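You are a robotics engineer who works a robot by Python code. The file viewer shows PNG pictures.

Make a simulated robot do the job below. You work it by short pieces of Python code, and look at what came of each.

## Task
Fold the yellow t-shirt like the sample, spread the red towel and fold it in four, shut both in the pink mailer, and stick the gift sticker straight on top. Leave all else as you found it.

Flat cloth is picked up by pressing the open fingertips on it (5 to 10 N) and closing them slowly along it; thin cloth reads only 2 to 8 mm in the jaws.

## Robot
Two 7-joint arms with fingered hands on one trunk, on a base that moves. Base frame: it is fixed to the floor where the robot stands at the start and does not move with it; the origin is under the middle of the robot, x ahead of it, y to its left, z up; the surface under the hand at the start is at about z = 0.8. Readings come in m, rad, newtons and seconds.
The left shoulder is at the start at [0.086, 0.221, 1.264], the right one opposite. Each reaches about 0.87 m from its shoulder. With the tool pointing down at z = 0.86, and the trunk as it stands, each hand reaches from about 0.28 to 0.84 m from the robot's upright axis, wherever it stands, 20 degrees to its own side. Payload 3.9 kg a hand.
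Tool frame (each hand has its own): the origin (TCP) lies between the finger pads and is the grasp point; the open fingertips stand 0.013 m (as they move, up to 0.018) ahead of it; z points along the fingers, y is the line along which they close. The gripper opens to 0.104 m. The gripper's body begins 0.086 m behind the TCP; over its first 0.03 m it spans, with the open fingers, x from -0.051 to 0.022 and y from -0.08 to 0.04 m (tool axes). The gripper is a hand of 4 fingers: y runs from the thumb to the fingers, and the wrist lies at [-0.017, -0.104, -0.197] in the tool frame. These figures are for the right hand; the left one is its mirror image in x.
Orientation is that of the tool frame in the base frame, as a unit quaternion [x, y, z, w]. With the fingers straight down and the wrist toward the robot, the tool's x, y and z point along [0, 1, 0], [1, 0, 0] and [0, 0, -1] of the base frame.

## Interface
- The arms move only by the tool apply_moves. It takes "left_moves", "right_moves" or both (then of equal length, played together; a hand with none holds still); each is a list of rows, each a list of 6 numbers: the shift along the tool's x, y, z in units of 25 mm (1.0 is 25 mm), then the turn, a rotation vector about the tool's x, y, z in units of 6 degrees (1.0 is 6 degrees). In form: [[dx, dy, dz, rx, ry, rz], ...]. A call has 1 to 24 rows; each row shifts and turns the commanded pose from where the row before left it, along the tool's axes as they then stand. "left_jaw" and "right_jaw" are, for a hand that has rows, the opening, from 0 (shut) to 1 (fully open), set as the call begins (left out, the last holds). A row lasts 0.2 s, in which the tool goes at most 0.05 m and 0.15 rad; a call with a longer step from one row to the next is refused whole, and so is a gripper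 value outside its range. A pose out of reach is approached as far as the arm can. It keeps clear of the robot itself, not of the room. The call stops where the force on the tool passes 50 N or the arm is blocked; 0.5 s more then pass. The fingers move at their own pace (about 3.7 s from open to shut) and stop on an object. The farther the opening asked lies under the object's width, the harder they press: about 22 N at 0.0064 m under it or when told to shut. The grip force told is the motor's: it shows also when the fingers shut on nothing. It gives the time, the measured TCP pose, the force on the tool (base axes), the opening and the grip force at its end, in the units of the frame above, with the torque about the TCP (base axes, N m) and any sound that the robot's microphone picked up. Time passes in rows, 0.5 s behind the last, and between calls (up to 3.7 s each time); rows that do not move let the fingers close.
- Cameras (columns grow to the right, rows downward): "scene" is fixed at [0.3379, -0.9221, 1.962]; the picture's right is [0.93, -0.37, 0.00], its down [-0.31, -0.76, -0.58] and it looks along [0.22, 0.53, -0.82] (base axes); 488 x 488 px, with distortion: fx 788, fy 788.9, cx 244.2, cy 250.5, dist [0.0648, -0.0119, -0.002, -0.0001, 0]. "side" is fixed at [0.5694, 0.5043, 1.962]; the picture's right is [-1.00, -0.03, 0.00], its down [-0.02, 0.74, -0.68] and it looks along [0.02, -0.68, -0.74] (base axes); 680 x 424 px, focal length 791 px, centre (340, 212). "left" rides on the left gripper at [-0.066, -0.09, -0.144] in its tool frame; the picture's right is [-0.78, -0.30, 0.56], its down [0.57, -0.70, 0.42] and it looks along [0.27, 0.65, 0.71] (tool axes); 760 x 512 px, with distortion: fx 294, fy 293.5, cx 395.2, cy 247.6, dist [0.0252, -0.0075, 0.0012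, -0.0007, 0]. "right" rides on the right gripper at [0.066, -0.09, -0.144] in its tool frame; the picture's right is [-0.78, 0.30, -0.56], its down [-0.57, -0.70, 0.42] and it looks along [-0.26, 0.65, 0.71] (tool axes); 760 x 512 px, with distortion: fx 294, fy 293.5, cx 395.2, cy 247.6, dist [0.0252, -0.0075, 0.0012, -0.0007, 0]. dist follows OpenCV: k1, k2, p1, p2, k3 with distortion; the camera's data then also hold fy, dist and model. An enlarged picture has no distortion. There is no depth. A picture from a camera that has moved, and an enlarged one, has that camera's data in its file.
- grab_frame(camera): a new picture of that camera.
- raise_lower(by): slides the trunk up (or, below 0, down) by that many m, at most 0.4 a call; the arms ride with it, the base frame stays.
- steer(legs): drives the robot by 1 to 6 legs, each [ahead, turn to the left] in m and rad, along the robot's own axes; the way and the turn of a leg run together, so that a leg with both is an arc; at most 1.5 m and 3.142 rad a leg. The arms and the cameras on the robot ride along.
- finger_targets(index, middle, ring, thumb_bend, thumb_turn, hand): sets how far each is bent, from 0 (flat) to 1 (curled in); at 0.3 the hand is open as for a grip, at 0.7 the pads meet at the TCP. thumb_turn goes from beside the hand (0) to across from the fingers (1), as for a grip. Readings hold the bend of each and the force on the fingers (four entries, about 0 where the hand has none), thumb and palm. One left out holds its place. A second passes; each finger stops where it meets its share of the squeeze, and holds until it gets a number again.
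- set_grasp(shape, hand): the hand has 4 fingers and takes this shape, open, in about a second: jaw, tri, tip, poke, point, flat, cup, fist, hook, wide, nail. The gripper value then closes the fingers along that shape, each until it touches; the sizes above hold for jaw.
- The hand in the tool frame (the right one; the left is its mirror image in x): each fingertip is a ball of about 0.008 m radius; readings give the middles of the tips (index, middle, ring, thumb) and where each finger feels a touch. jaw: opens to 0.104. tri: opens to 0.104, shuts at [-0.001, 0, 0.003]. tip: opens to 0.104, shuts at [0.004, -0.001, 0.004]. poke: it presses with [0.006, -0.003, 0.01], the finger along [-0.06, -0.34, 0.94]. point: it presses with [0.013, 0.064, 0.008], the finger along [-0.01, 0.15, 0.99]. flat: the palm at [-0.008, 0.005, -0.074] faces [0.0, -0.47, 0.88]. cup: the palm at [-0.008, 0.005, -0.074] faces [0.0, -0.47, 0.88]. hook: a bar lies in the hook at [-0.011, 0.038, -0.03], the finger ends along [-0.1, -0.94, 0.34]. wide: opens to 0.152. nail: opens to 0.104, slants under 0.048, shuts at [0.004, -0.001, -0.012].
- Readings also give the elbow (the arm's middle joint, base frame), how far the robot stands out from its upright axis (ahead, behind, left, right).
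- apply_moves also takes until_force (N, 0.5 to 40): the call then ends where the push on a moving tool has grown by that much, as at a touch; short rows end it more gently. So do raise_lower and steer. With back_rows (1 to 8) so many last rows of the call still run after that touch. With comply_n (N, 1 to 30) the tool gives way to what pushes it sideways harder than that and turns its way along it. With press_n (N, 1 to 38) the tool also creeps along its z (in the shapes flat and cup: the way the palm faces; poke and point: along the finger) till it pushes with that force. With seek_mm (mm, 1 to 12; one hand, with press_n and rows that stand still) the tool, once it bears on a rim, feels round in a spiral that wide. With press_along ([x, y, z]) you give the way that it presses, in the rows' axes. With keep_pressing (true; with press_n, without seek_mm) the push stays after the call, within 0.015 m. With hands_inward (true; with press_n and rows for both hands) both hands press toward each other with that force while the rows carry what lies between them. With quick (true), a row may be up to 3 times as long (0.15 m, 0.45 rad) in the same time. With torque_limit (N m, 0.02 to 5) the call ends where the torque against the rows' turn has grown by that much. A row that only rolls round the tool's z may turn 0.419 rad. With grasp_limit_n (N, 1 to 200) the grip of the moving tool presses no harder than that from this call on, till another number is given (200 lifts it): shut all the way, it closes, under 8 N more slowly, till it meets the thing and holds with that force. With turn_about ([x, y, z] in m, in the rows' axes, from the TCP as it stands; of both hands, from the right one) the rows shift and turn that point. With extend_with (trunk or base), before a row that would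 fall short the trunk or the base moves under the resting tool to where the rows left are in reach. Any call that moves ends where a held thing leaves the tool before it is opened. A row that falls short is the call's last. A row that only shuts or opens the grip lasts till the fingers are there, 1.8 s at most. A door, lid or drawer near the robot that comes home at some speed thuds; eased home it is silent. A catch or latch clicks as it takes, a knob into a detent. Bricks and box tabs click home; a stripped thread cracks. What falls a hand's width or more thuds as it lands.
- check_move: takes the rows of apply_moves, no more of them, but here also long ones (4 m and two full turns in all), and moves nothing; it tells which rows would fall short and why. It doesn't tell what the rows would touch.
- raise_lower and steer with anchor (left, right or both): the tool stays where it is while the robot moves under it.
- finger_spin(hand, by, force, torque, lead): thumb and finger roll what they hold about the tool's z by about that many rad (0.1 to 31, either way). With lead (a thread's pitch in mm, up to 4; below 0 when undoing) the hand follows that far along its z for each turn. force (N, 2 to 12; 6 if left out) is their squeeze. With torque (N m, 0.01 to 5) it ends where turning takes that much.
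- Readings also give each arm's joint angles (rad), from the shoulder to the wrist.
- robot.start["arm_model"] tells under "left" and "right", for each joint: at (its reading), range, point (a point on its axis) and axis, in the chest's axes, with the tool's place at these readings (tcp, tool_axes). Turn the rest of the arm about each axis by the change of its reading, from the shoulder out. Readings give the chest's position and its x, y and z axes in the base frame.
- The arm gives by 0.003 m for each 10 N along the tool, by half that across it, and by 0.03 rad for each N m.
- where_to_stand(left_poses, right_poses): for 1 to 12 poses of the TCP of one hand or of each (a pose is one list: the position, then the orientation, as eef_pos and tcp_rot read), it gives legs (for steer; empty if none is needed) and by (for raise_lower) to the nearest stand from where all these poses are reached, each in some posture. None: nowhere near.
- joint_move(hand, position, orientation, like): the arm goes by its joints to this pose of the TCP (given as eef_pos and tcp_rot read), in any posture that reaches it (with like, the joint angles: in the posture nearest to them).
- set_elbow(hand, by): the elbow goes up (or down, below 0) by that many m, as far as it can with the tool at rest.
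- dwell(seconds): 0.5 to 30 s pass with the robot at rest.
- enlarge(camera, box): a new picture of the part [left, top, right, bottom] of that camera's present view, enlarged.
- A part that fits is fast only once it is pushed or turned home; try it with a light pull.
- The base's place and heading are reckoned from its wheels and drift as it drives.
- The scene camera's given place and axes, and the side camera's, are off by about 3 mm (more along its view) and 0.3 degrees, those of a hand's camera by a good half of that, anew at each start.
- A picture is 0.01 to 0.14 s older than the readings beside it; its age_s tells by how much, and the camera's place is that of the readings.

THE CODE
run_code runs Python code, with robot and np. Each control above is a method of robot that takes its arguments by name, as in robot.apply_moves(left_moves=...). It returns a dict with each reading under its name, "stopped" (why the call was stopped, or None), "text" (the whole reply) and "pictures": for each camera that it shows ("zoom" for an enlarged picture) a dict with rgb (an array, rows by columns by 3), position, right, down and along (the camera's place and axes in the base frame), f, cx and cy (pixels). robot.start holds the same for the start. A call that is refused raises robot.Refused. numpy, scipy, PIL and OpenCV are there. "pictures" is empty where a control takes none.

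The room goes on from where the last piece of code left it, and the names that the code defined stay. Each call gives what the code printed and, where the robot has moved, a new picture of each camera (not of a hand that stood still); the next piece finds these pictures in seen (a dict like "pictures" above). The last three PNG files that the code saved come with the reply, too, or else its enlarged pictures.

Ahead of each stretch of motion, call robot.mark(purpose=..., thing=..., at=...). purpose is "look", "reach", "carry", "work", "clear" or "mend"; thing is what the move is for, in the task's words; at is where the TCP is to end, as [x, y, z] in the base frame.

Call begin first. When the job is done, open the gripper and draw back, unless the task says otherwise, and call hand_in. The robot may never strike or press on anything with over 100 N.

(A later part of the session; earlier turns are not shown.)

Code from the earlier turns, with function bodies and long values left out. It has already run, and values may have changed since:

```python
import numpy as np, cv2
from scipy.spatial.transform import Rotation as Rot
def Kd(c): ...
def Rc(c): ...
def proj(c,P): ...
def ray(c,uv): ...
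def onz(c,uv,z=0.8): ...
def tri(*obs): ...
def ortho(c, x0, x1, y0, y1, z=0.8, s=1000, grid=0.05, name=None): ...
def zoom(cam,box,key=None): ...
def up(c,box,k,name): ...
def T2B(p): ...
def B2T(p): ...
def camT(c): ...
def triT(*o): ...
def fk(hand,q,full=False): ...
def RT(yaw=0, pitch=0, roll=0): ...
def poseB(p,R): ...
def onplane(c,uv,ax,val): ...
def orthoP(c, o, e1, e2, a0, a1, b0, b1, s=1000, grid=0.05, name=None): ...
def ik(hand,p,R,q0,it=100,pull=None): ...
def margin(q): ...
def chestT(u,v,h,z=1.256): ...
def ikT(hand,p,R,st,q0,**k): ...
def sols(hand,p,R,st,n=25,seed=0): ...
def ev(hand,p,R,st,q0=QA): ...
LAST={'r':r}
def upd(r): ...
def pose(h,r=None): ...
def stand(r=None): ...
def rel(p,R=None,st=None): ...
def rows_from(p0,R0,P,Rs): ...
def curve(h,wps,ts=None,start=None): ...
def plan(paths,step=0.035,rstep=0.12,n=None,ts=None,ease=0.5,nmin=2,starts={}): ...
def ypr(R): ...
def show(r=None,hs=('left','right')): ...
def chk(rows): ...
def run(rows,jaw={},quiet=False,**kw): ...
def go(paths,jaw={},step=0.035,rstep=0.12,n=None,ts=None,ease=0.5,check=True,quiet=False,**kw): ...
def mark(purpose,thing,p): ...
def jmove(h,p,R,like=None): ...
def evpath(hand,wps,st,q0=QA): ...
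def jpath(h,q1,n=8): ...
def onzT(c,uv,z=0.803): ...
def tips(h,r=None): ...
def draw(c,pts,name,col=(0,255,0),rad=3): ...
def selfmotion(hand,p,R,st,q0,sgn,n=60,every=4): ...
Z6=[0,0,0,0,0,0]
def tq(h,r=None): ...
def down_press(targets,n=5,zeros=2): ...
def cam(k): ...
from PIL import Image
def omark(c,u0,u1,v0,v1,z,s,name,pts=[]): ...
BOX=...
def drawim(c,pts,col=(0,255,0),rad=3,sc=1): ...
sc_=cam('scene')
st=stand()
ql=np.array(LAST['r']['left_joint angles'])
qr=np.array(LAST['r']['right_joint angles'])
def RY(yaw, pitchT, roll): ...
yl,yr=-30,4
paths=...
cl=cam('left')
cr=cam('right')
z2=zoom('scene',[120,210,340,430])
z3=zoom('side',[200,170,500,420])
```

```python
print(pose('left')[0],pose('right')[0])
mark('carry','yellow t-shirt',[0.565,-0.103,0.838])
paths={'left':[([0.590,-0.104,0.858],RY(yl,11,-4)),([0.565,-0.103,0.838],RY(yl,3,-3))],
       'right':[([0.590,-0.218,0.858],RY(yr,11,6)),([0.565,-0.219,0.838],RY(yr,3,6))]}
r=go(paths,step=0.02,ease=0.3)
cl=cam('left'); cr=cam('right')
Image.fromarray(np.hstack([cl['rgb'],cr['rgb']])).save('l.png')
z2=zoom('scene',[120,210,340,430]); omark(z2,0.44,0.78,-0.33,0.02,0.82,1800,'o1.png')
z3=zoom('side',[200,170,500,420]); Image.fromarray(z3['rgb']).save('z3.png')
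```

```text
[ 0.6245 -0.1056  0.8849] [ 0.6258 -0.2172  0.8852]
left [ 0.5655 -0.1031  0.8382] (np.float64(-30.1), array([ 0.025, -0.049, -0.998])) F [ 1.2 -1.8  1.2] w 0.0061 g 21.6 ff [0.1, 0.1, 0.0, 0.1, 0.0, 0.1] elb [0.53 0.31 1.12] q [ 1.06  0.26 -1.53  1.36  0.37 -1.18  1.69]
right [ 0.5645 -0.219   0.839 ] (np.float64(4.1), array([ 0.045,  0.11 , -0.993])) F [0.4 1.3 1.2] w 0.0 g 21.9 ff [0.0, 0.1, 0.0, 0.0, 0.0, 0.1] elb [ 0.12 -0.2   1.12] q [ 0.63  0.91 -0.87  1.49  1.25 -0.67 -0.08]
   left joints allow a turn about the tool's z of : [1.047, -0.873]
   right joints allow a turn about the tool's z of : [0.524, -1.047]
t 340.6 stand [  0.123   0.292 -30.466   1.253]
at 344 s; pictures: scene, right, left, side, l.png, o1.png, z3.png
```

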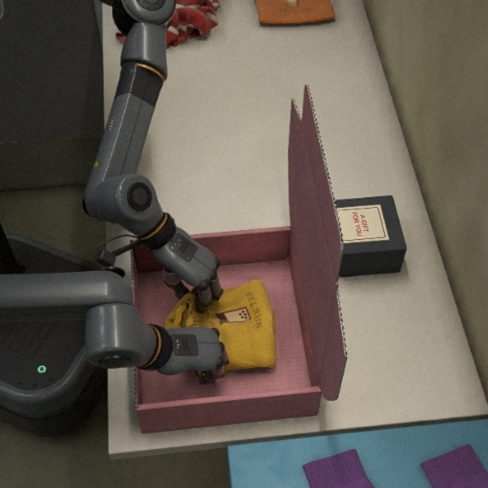

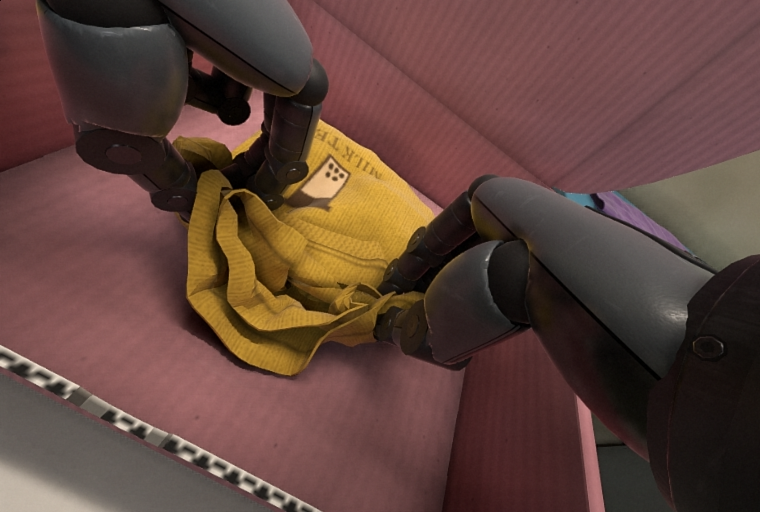

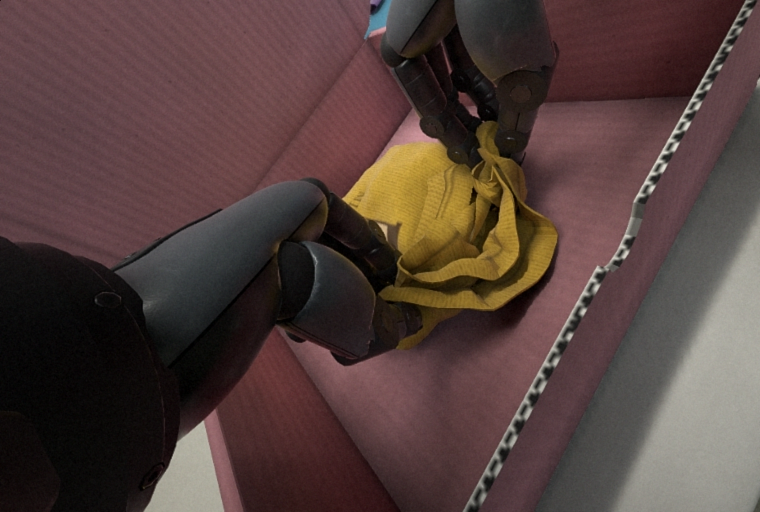

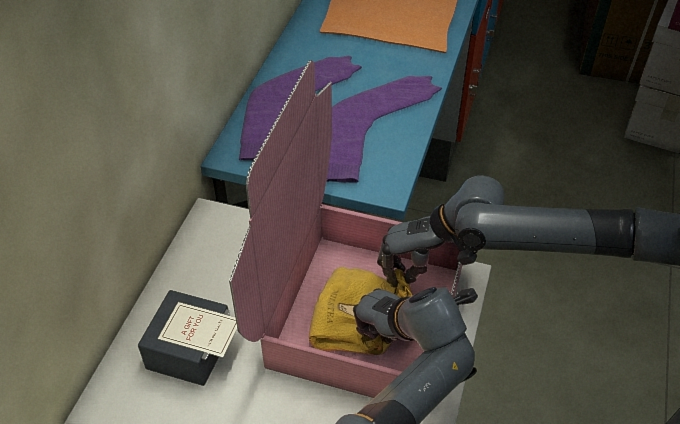

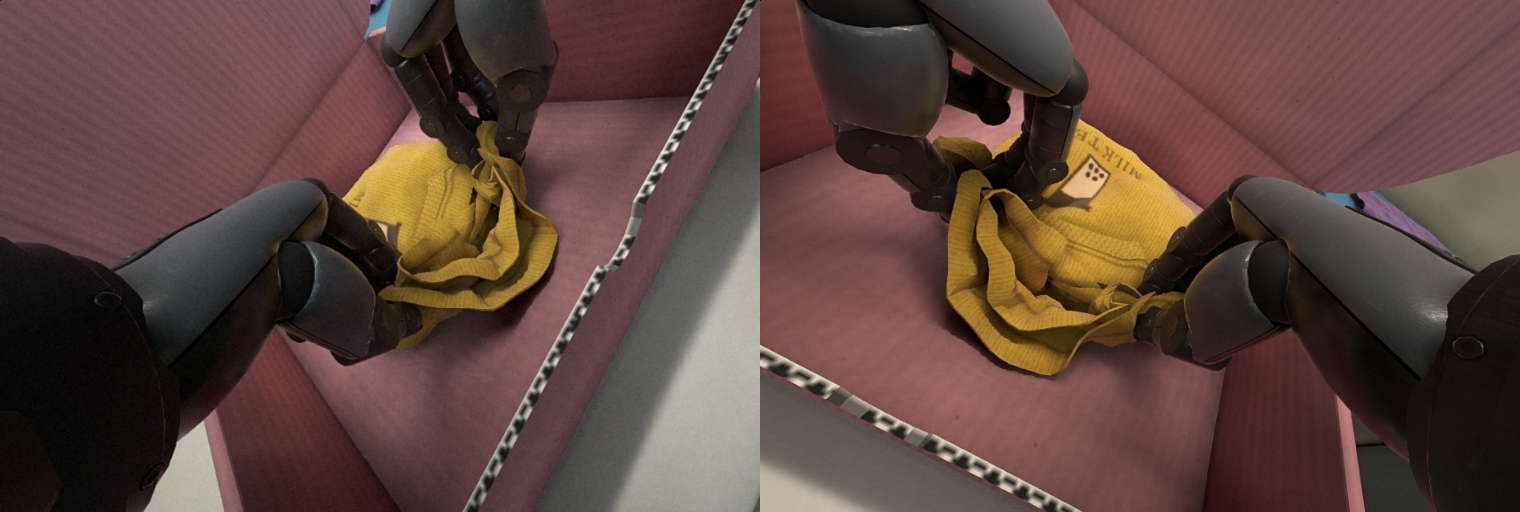

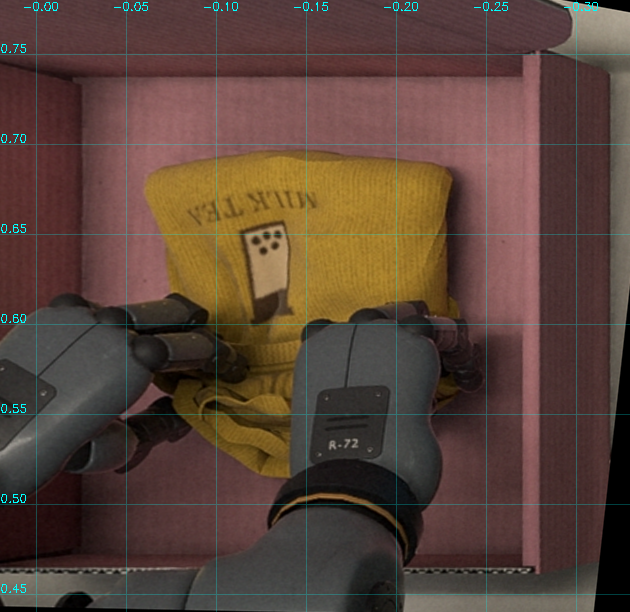

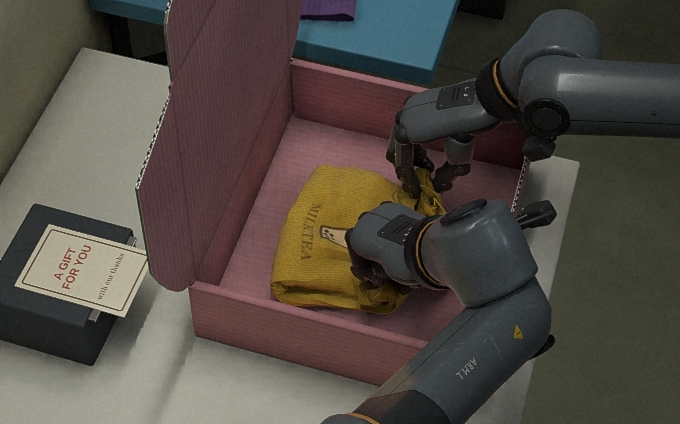

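```python
mark('clear','yellow t-shirt',[0.56,-0.10,0.89])
paths={'left':[([0.553,-0.098,0.842],RY(yl,-4,-3)),([0.548,-0.096,0.85],RY(yl,-7,-3)),([0.555,-0.098,0.89],RY(yl,-7,-3))],
       'right':[([0.552,-0.220,0.842],RY(yr,-4,6)),([0.546,-0.221,0.85],RY(yr,-7,6)),([0.555,-0.221,0.89],RY(yr,-7,6))]}
r=go(paths,n=13,ts=[0.38,0.72,1.0],ease=0.0,jaw={'left':0.6,'right':0.6})
cl=cam('left'); cr=cam('right')
a=omark(cl,0.44,0.78,-0.33,0.02,0.825,1500,None); b=omark(cr,0.44,0.78,-0.33,0.02,0.825,1500,None)
z2=zoom('scene',[120,210,340,430]); c=omark(z2,0.44,0.78,-0.33,0.02,0.825,1500,None)
Image.fromarray(np.hstack([a,b,c])).save('o2.png')
z3=zoom('side',[200,170,500,420]); Image.fromarray(z3['rgb']).save('z3.png')
```

```text
left [ 0.5553 -0.0979  0.8898] (np.float64(-30.2), array([-0.148, -0.044, -0.988])) F [ 0.1 -0.3 -0.1] w 0.0629 g 0.1 ff [0.0, 0.0, 0.0, 0.1, 0.1, 0.1] elb [0.55 0.32 1.14] q [ 1.1   0.35 -1.4   1.52  0.59 -1.23  1.59]
right [ 0.5549 -0.2204  0.8893] (np.float64(4.1), array([-0.131,  0.105, -0.986])) F [ 0.3 -0.4  0.3] w 0.0625 g 0.0 ff [0.0, 0.1, 0.1, 0.0, 0.1, 0.1] elb [ 0.13 -0.21  1.15] q [ 0.75  0.96 -0.87  1.54  1.29 -0.94  0.03]
   left joints allow a turn about the tool's z of : [1.047, -1.047]
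   right joints allow a turn about the tool's z of : [0.524, -1.047]
t 349.0 stand [  0.123   0.292 -30.466   1.253]
at 350 s; pictures: scene, right, left, side, o2.png, z3.png
```

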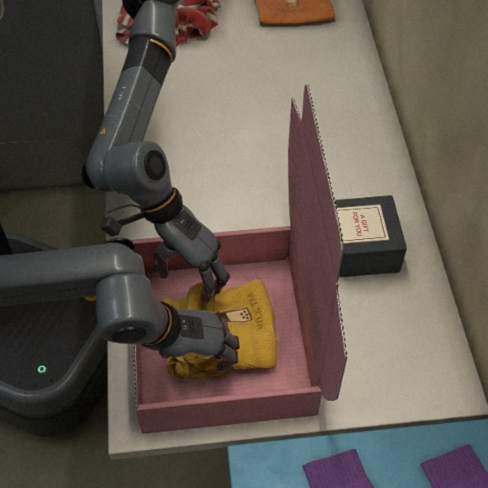

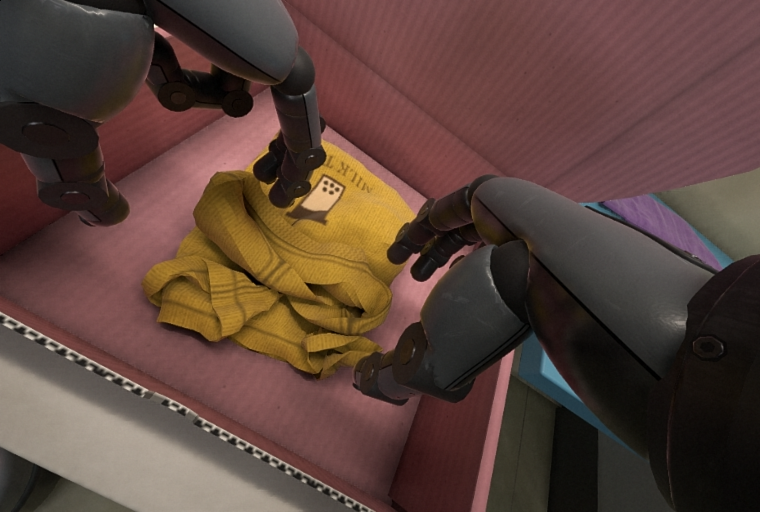

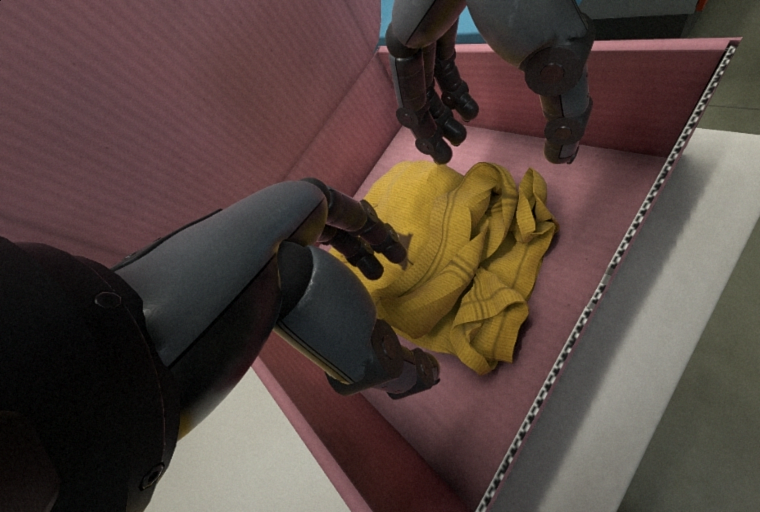

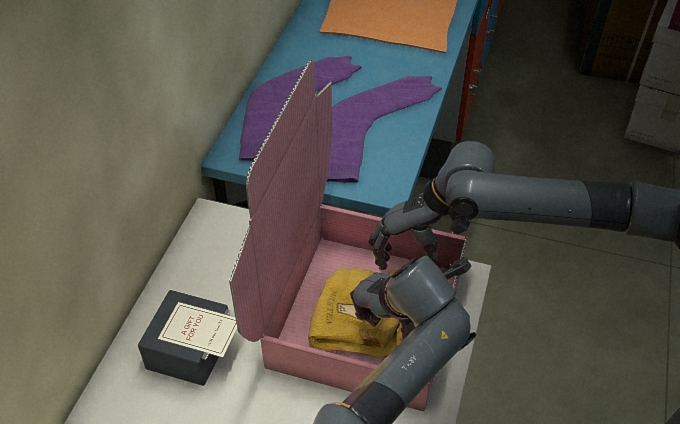

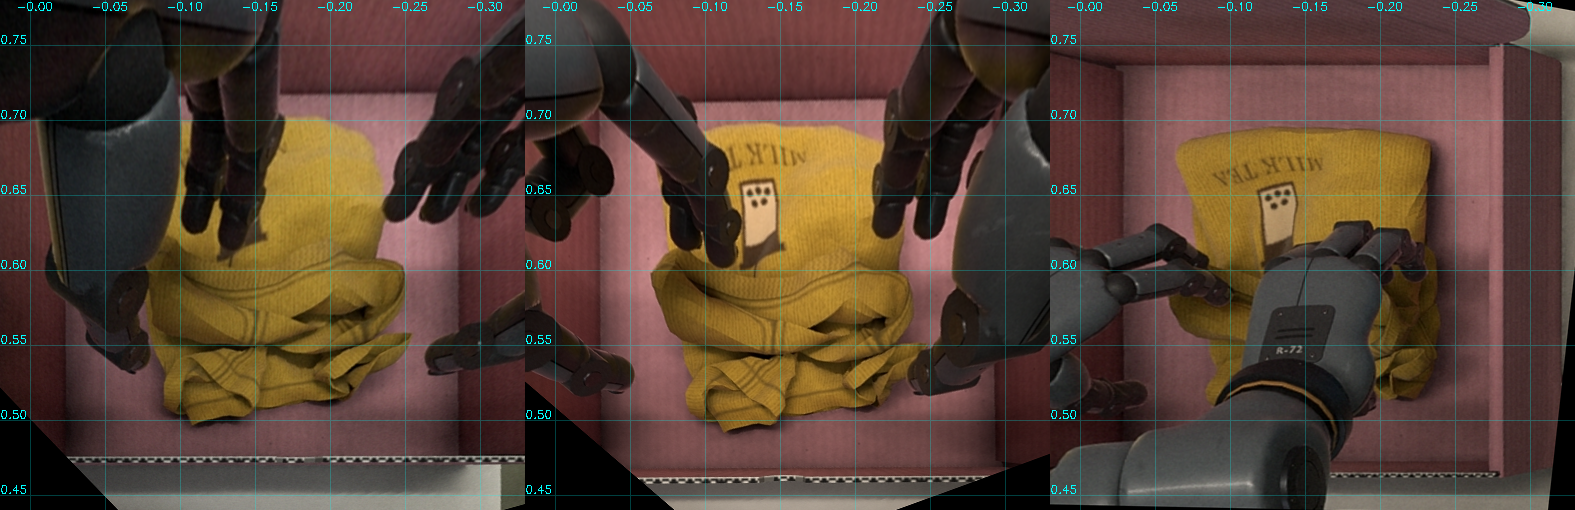

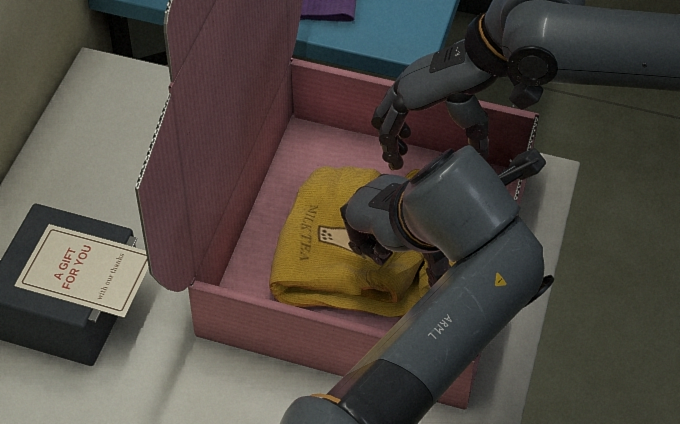

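```python
RL=RT(-18,-4,-10); RR=RT(9,-4,12)
PL=np.array([0.625,-0.117,0.85]); PR=np.array([0.625,-0.208,0.85])
paths={'left':[([0.605,-0.112,0.888],RT(-20,-5,-9)),([0.624,-0.117,0.872],RL),(PL,RL)],
       'right':[([0.605,-0.211,0.888],RT(8,-5,11)),([0.624,-0.208,0.872],RR),(PR,RR)]}
mark('work','yellow t-shirt',[0.58,-0.10,0.825])
r=go(paths,n=10,ts=[0.55,0.8,1.0],ease=0.1,jaw={'left':0.12,'right':0.12})
cl=cam('left'); cr=cam('right')
P=np.r_[tips('left')[[0,1,3]],tips('right')]; print(P.round(3))
a=omark(cl,0.44,0.78,-0.33,0.02,0.835,1500,None,P); b=omark(cr,0.44,0.78,-0.33,0.02,0.835,1500,None,P)
z2=zoom('scene',[120,210,340,430]); c=omark(z2,0.44,0.78,-0.33,0.02,0.835,1500,None,P)
Image.fromarray(np.hstack([a,b,c])).save('o2.png')
```

```text
left [ 0.6245 -0.1169  0.8495] (np.float64(-18.2), array([-0.117, -0.137, -0.984])) F [ 0.4 -0.2  0.2] w 0.0127 g 0.1 ff [0.0, 0.1, 0.0, 0.0, 0.0, 0.0] elb [0.53 0.3  1.12] q [ 1.08  0.24 -1.4   1.18  0.54 -1.1   1.7 ]
right [ 0.6252 -0.2085  0.8507] (np.float64(8.9), array([-0.101,  0.191, -0.976])) F [0.1 0.  0.6] w 0.0112 g 0.1 ff [0.0, 0.0, 0.0, 0.0, 0.0, 0.1] elb [ 0.22 -0.17  1.13] q [ 0.9   0.65 -0.88  1.04  1.47 -0.92 -0.32]
   left joints allow a turn about the tool's z of : [1.047, -0.698]
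   right joints allow a turn about the tool's z of : [0.349, -0.349]
t 352.6 stand [  0.123   0.292 -30.466   1.253]
[[ 0.635 -0.129  0.846]
 [ 0.64  -0.112  0.842]
 [ 0.61  -0.112  0.848]
 [ 0.638 -0.198  0.847]
 [ 0.64  -0.216  0.844]
 [ 0.644 -0.236  0.843]
 [ 0.61  -0.21   0.849]]
at 355 s; pictures: scene, right, left, side, o2.png
```

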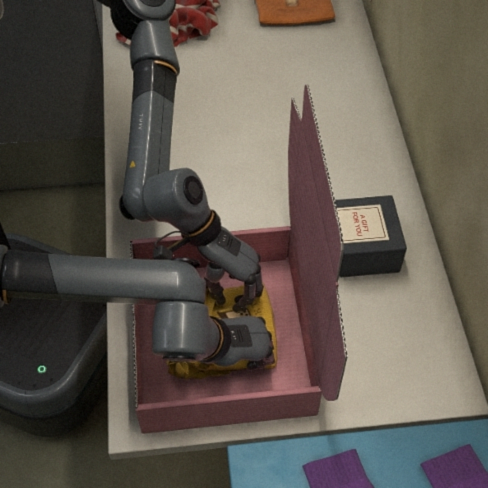

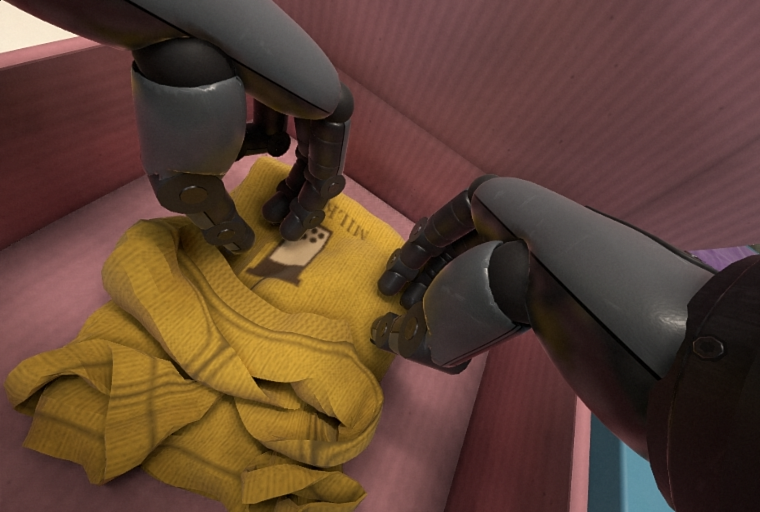

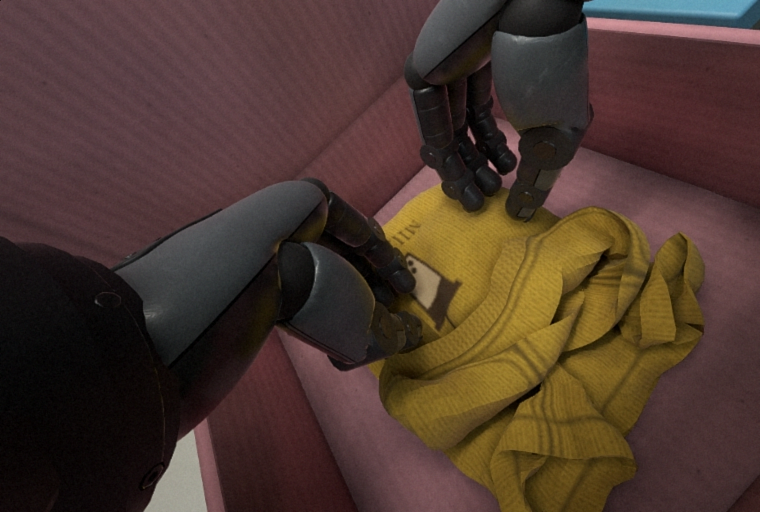

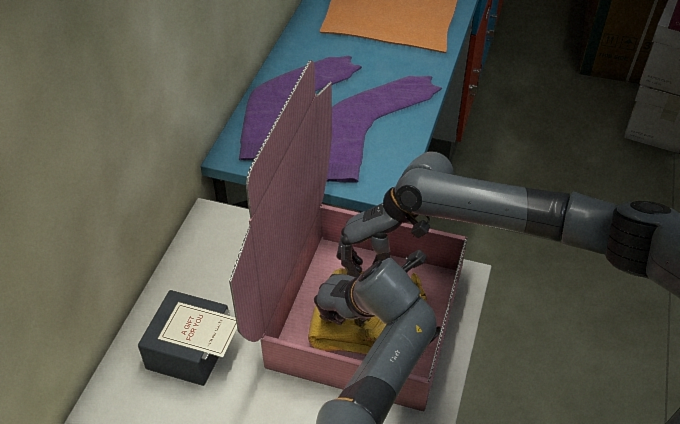

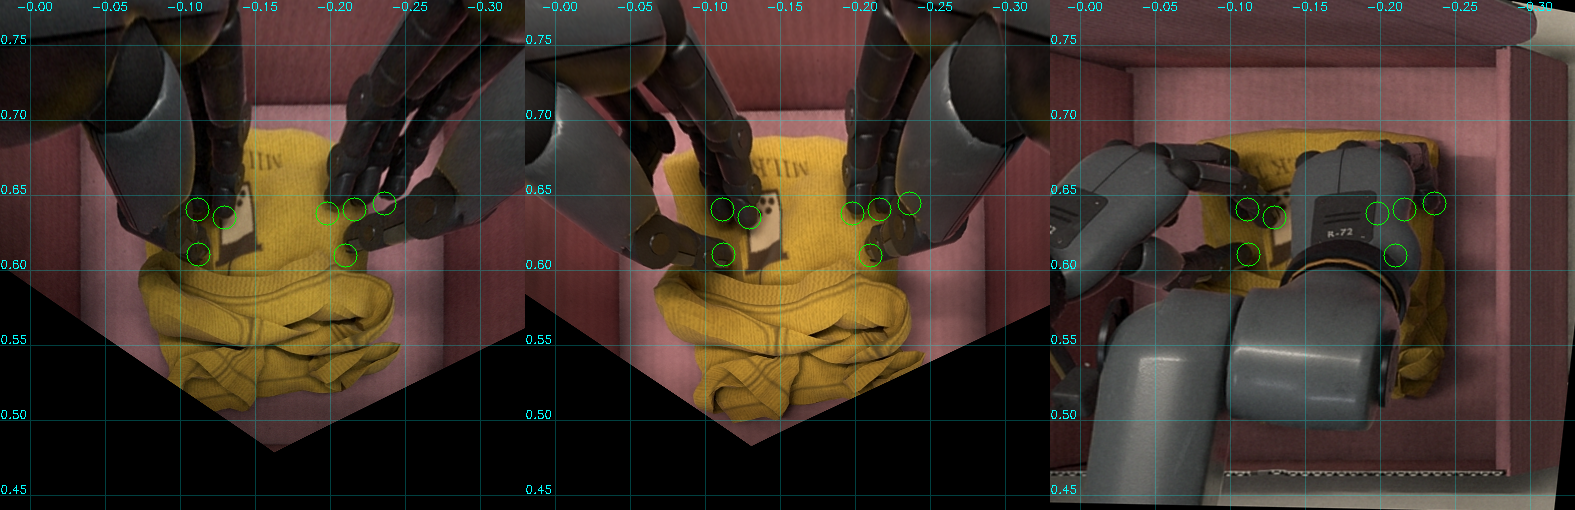

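```python
r=down_press({'left':([0.6245,-0.117,0.830],RL),'right':([0.625,-0.205,0.830],RR)},n=4.5,zeros=2)
print(r['stopped'],pose('left')[0],pose('right')[0],tq('left'),tq('right'))
if min(-tq('right')[0][2],-tq('left')[0][2])<2.5:
    r=run({'left':[Z6]*2,'right':[Z6]*2},press_n=4.5,quiet=True); print(pose('left')[0],pose('right')[0],tq('left'),tq('right'))
pl,Rl=pose('left'); pr,Rr=pose('right')
rows=plan({'left':[(pl-Rl[:,1]*0.044,Rl)],'right':[(pr-Rr[:,1]*0.044,Rr)]},n=16,ease=0)
r=run(rows,jaw={'left':1.0,'right':1.0},press_n=4.5)
cl=cam('left'); cr=cam('right')
P=np.r_[tips('left')[[0,1,3]],tips('right')]; print(P.round(3))
a=omark(cl,0.44,0.78,-0.33,0.02,0.83,1500,None,P); b=omark(cr,0.44,0.78,-0.33,0.02,0.83,1500,None,P)
z2=zoom('scene',[120,210,340,430]); c=omark(z2,0.44,0.78,-0.33,0.02,0.83,1500,None,P)
Image.fromarray(np.hstack([a,b,c])).save('o2.png')
```

```text
None [ 0.6246 -0.1178  0.8265] [ 0.6252 -0.2053  0.8302] (array([-0.56,  0.97, -2.61]), array([ 0.043,  0.088, -0.024])) (array([ 0.45, -0.2 , -3.17]), array([ 0.046, -0.017, -0.03 ]))
left [ 0.5836 -0.1048  0.828 ] (np.float64(-17.6), array([-0.106, -0.15 , -0.983])) F [ 1.6 -1.2  3.9] w 0.0929 g 0.1 ff [0.0, 0.1, 0.1, 0.0, 0.0, 0.0] elb [0.52 0.31 1.1 ] q [ 1.    0.24 -1.43  1.28  0.41 -1.15  1.81]
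right [ 0.581  -0.2117  0.832 ] (np.float64(8.9), array([-0.097,  0.198, -0.975])) F [ 0.2 -0.   0.5] w 0.0942 g 0.0 ff [0.0, 0.0, 0.0, 0.0, 0.0, 0.0] elb [ 0.18 -0.18  1.12] q [ 0.76  0.76 -0.85  1.22  1.46 -0.89 -0.29]
   left joints allow a turn about the tool's z of : [1.92, -0.873]
   right joints allow a turn about the tool's z of : [0.524, -0.524]
t 363.7 stand [  0.123   0.292 -30.466   1.254]
[[ 0.635 -0.134  0.824]
 [ 0.642 -0.114  0.819]
 [ 0.526 -0.088  0.831]
 [ 0.637 -0.191  0.827]
 [ 0.642 -0.212  0.822]
 [ 0.645 -0.236  0.82 ]
 [ 0.522 -0.22   0.835]]
at 366 s; pictures: scene, right, left, side, o2.png
```

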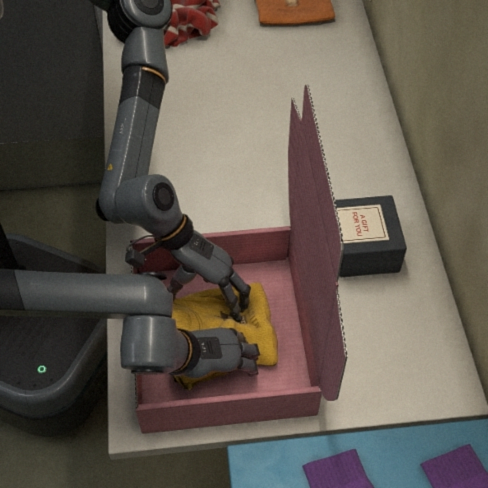

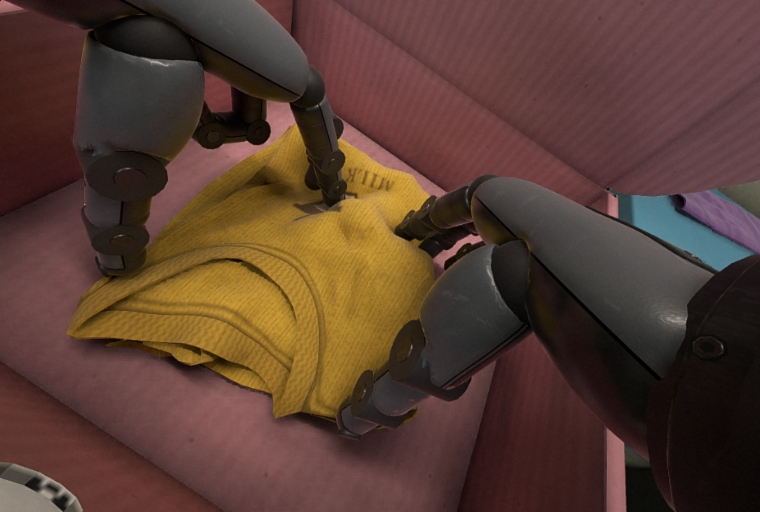

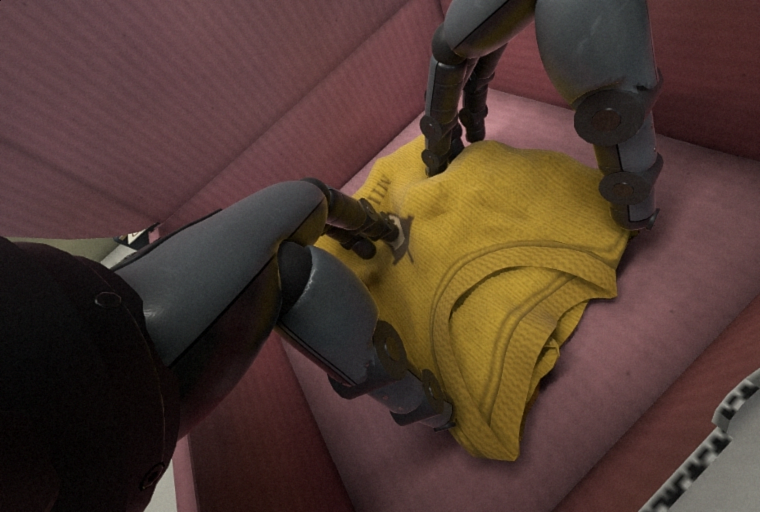

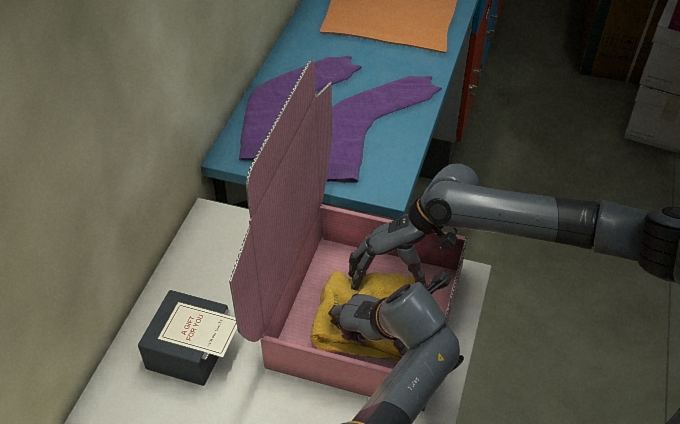

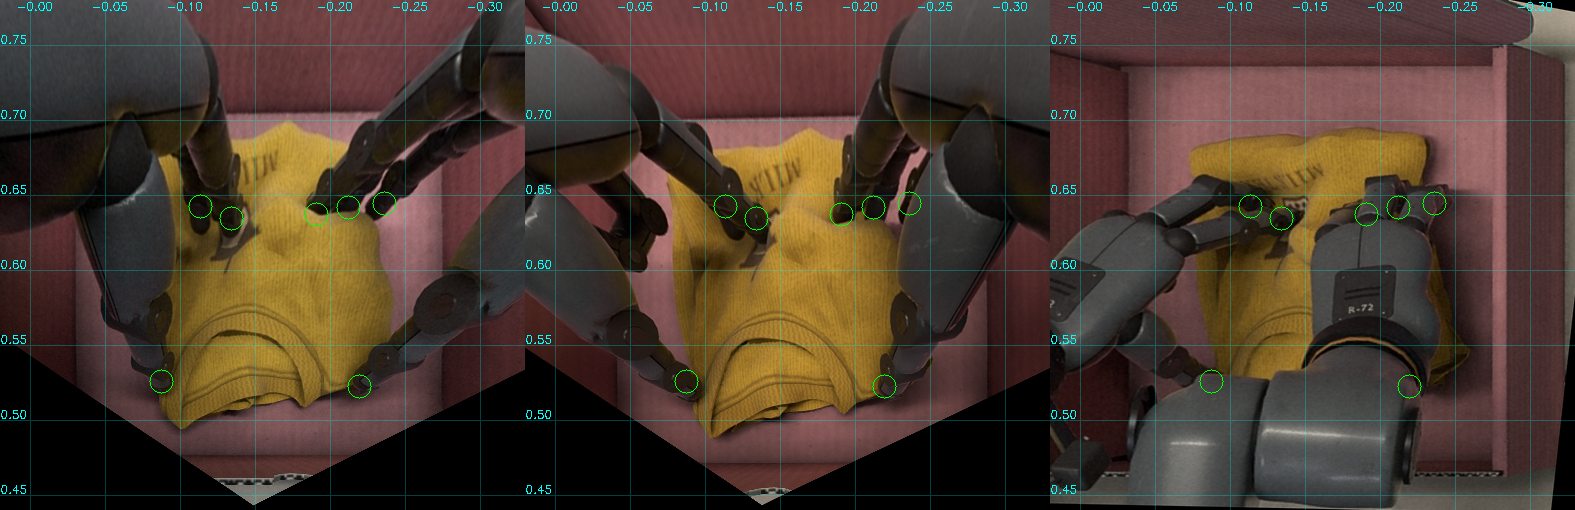

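```python
def pre(p,R,h_new,st=None):
    # pose that, after the base has turned in place to heading h_new, will stand at (p,R)
    st=st or stand(); Rz=Rot.from_euler('z',st[2]-h_new,degrees=True).as_matrix(); c=np.array([st[0],st[1],0])
    return c+Rz@(np.array(p,float)-c),Rz@R
pl,Rl=pose('left'); pr,Rr=pose('right')
eL=pre([0.69,0.40,1.03],RT(5,10,0),0); eR=pre([0.60,0.24,0.98],RT(35,5,0),0)
print(eL[0],eR[0])
paths={'left':[(pl+[0,0,0.055],Rl),([0.60,-0.06,0.965],RT(-22,2,-6)),eL],
       'right':[(pr+[0,0,0.055],Rr),([0.56,-0.17,0.955],RT(7,1,7)),eR]}
mark('clear','yellow t-shirt',eR[0])
r=go(paths,step=0.035,ts=[0.25,0.55,1.0],ease=0.3)
z2=zoom('scene',[120,210,340,430]); omark(z2,0.44,0.78,-0.33,0.02,0.825,1800,'o1.png')
z3=zoom('side',[200,170,500,420]); Image.fromarray(z3['rgb']).save('z3.png')
```

```text
[0.6666 0.0975 1.03  ] [0.5079 0.0052 0.98  ]
left [0.6679 0.0968 1.0271] (np.float64(-25.5), array([ 0.142, -0.073, -0.987])) F [-0.  -0.2  0.3] w 0.0925 g 0.0 ff [0.0, 0.0, 0.0, 0.1, 0.0, 0.1] elb [0.58 0.52 1.2 ] q [ 0.97  1.08 -1.19  2.21  0.46 -1.38  1.53]
right [0.5082 0.0063 0.979 ] (np.float64(4.7), array([ 0.082,  0.006, -0.997])) F [ 0.1 -0.3  0.7] w 0.0942 g 0.1 ff [0.0, 0.1, 0.0, 0.0, 0.0, 0.0] elb [ 0.09 -0.2   1.12] q [ 0.54  0.97 -0.92  2.35  0.52 -1.13  0.77]
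   left joints allow a turn about the tool's z of : [4.363, -1.571]
   right joints allow a turn about the tool's z of : [1.222, -3.142]
t 371.6 stand [  0.123   0.292 -30.466   1.252]
at 374 s; pictures: scene, right, left, side, o1.png, z3.png
```

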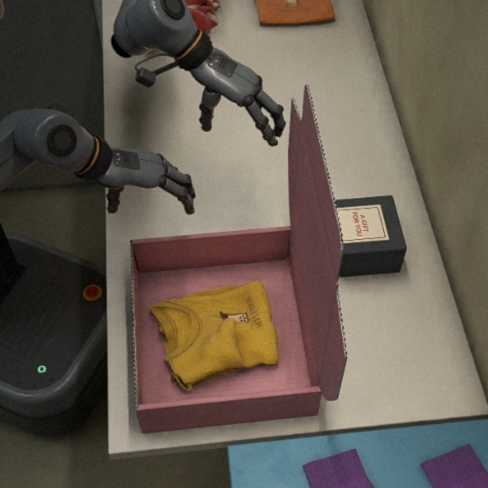

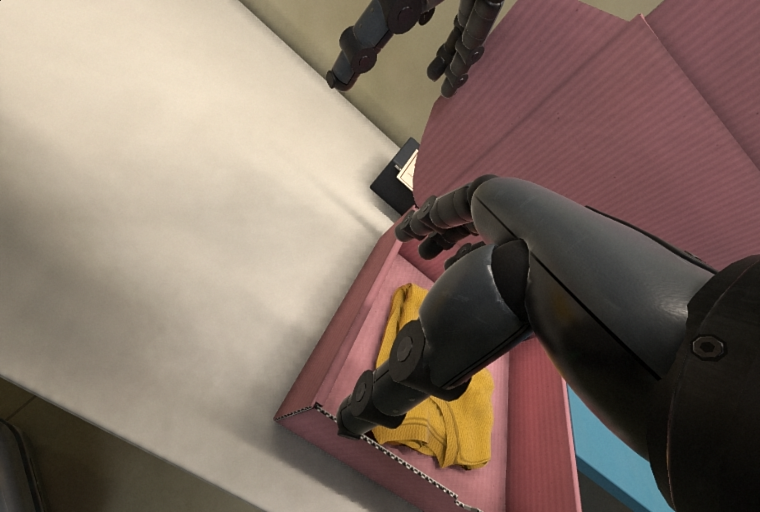

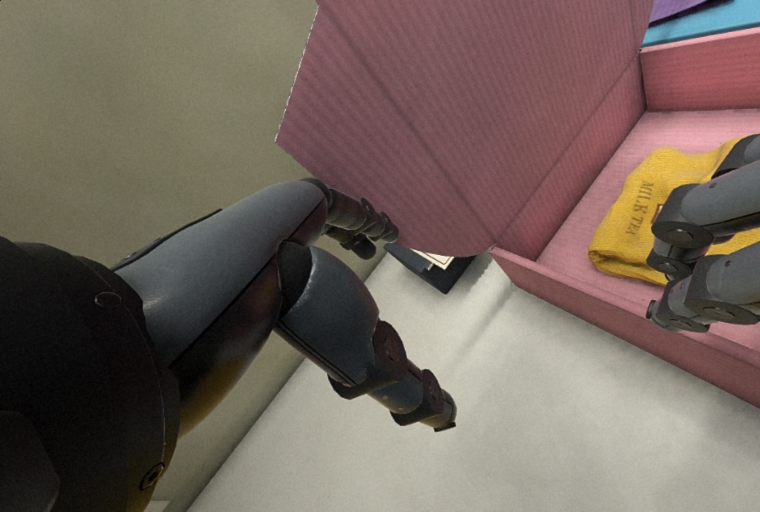

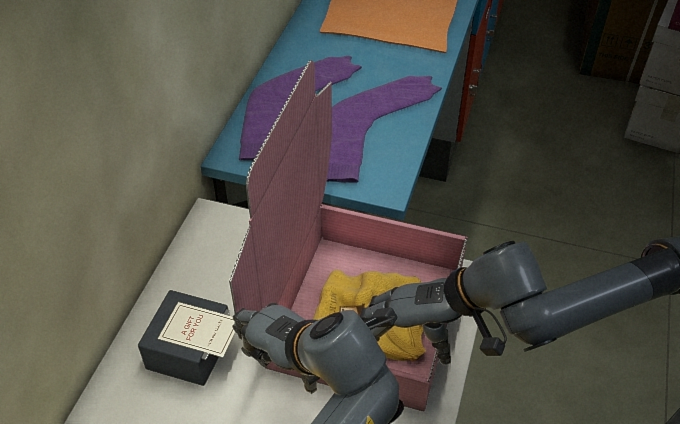

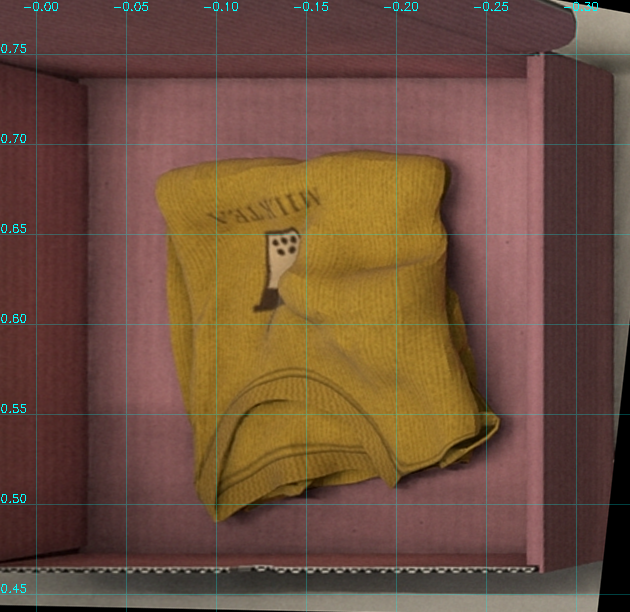

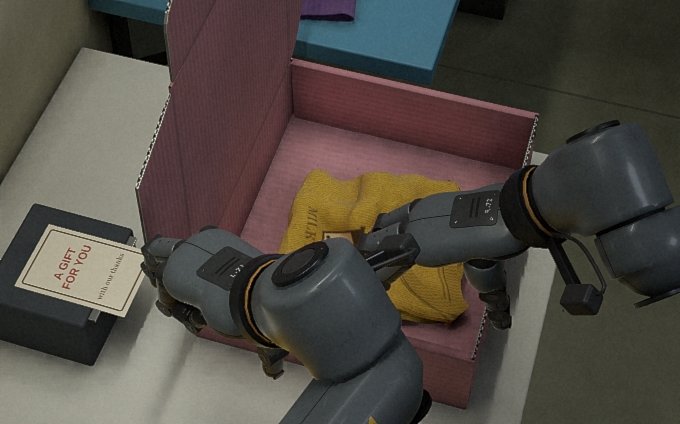

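```python
mark('reach','red towel',[0.60,0.24,0.98])
r=upd(robot.steer(legs=[[0.0,0.53]])); show(r)
cl=cam('left'); cr=cam('right')
Image.fromarray(cr['rgb']).resize((1520,1024),Image.LANCZOS).save('r.png')
z1=zoom('scene',[100,0,240,70]); Image.fromarray(z1['rgb']).save('z1.png')
print(onzT(cr,[(0,0)],0.8))
a=omark(cr,0.40,0.80,0.50,0.88,0.81,1800,None); b=omark(z1,0.40,0.80,0.50,0.88,0.81,1800,None)
Image.fromarray(np.hstack([a,b])).save('o2.png')
```

```text
left [0.6915 0.3968 1.0273] (np.float64(4.6), array([ 0.159,  0.008, -0.987])) F [0.5 0.1 0.3] w 0.0925 g 0.0 ff [0.0, 0.0, 0.0, 0.1, 0.1, 0.1] elb [0.4  0.72 1.2 ] q [ 0.97  1.08 -1.19  2.21  0.46 -1.38  1.53]
right [0.5985 0.2371 0.979 ] (np.float64(34.8), array([ 0.067,  0.046, -0.997])) F [-0.  -0.3  0.5] w 0.0942 g 0.0 ff [0.0, 0.0, 0.0, 0.0, 0.1, 0.0] elb [ 0.34 -0.15  1.11] q [ 0.54  0.97 -0.92  2.35  0.52 -1.13  0.76]
t 377.0 stand [ 0.121  0.289 -0.271  1.252]
[[0.4949 0.7071 0.8   ]]
at 380 s; pictures: scene, right, left, side, r.png, z1.png, o2.png
```

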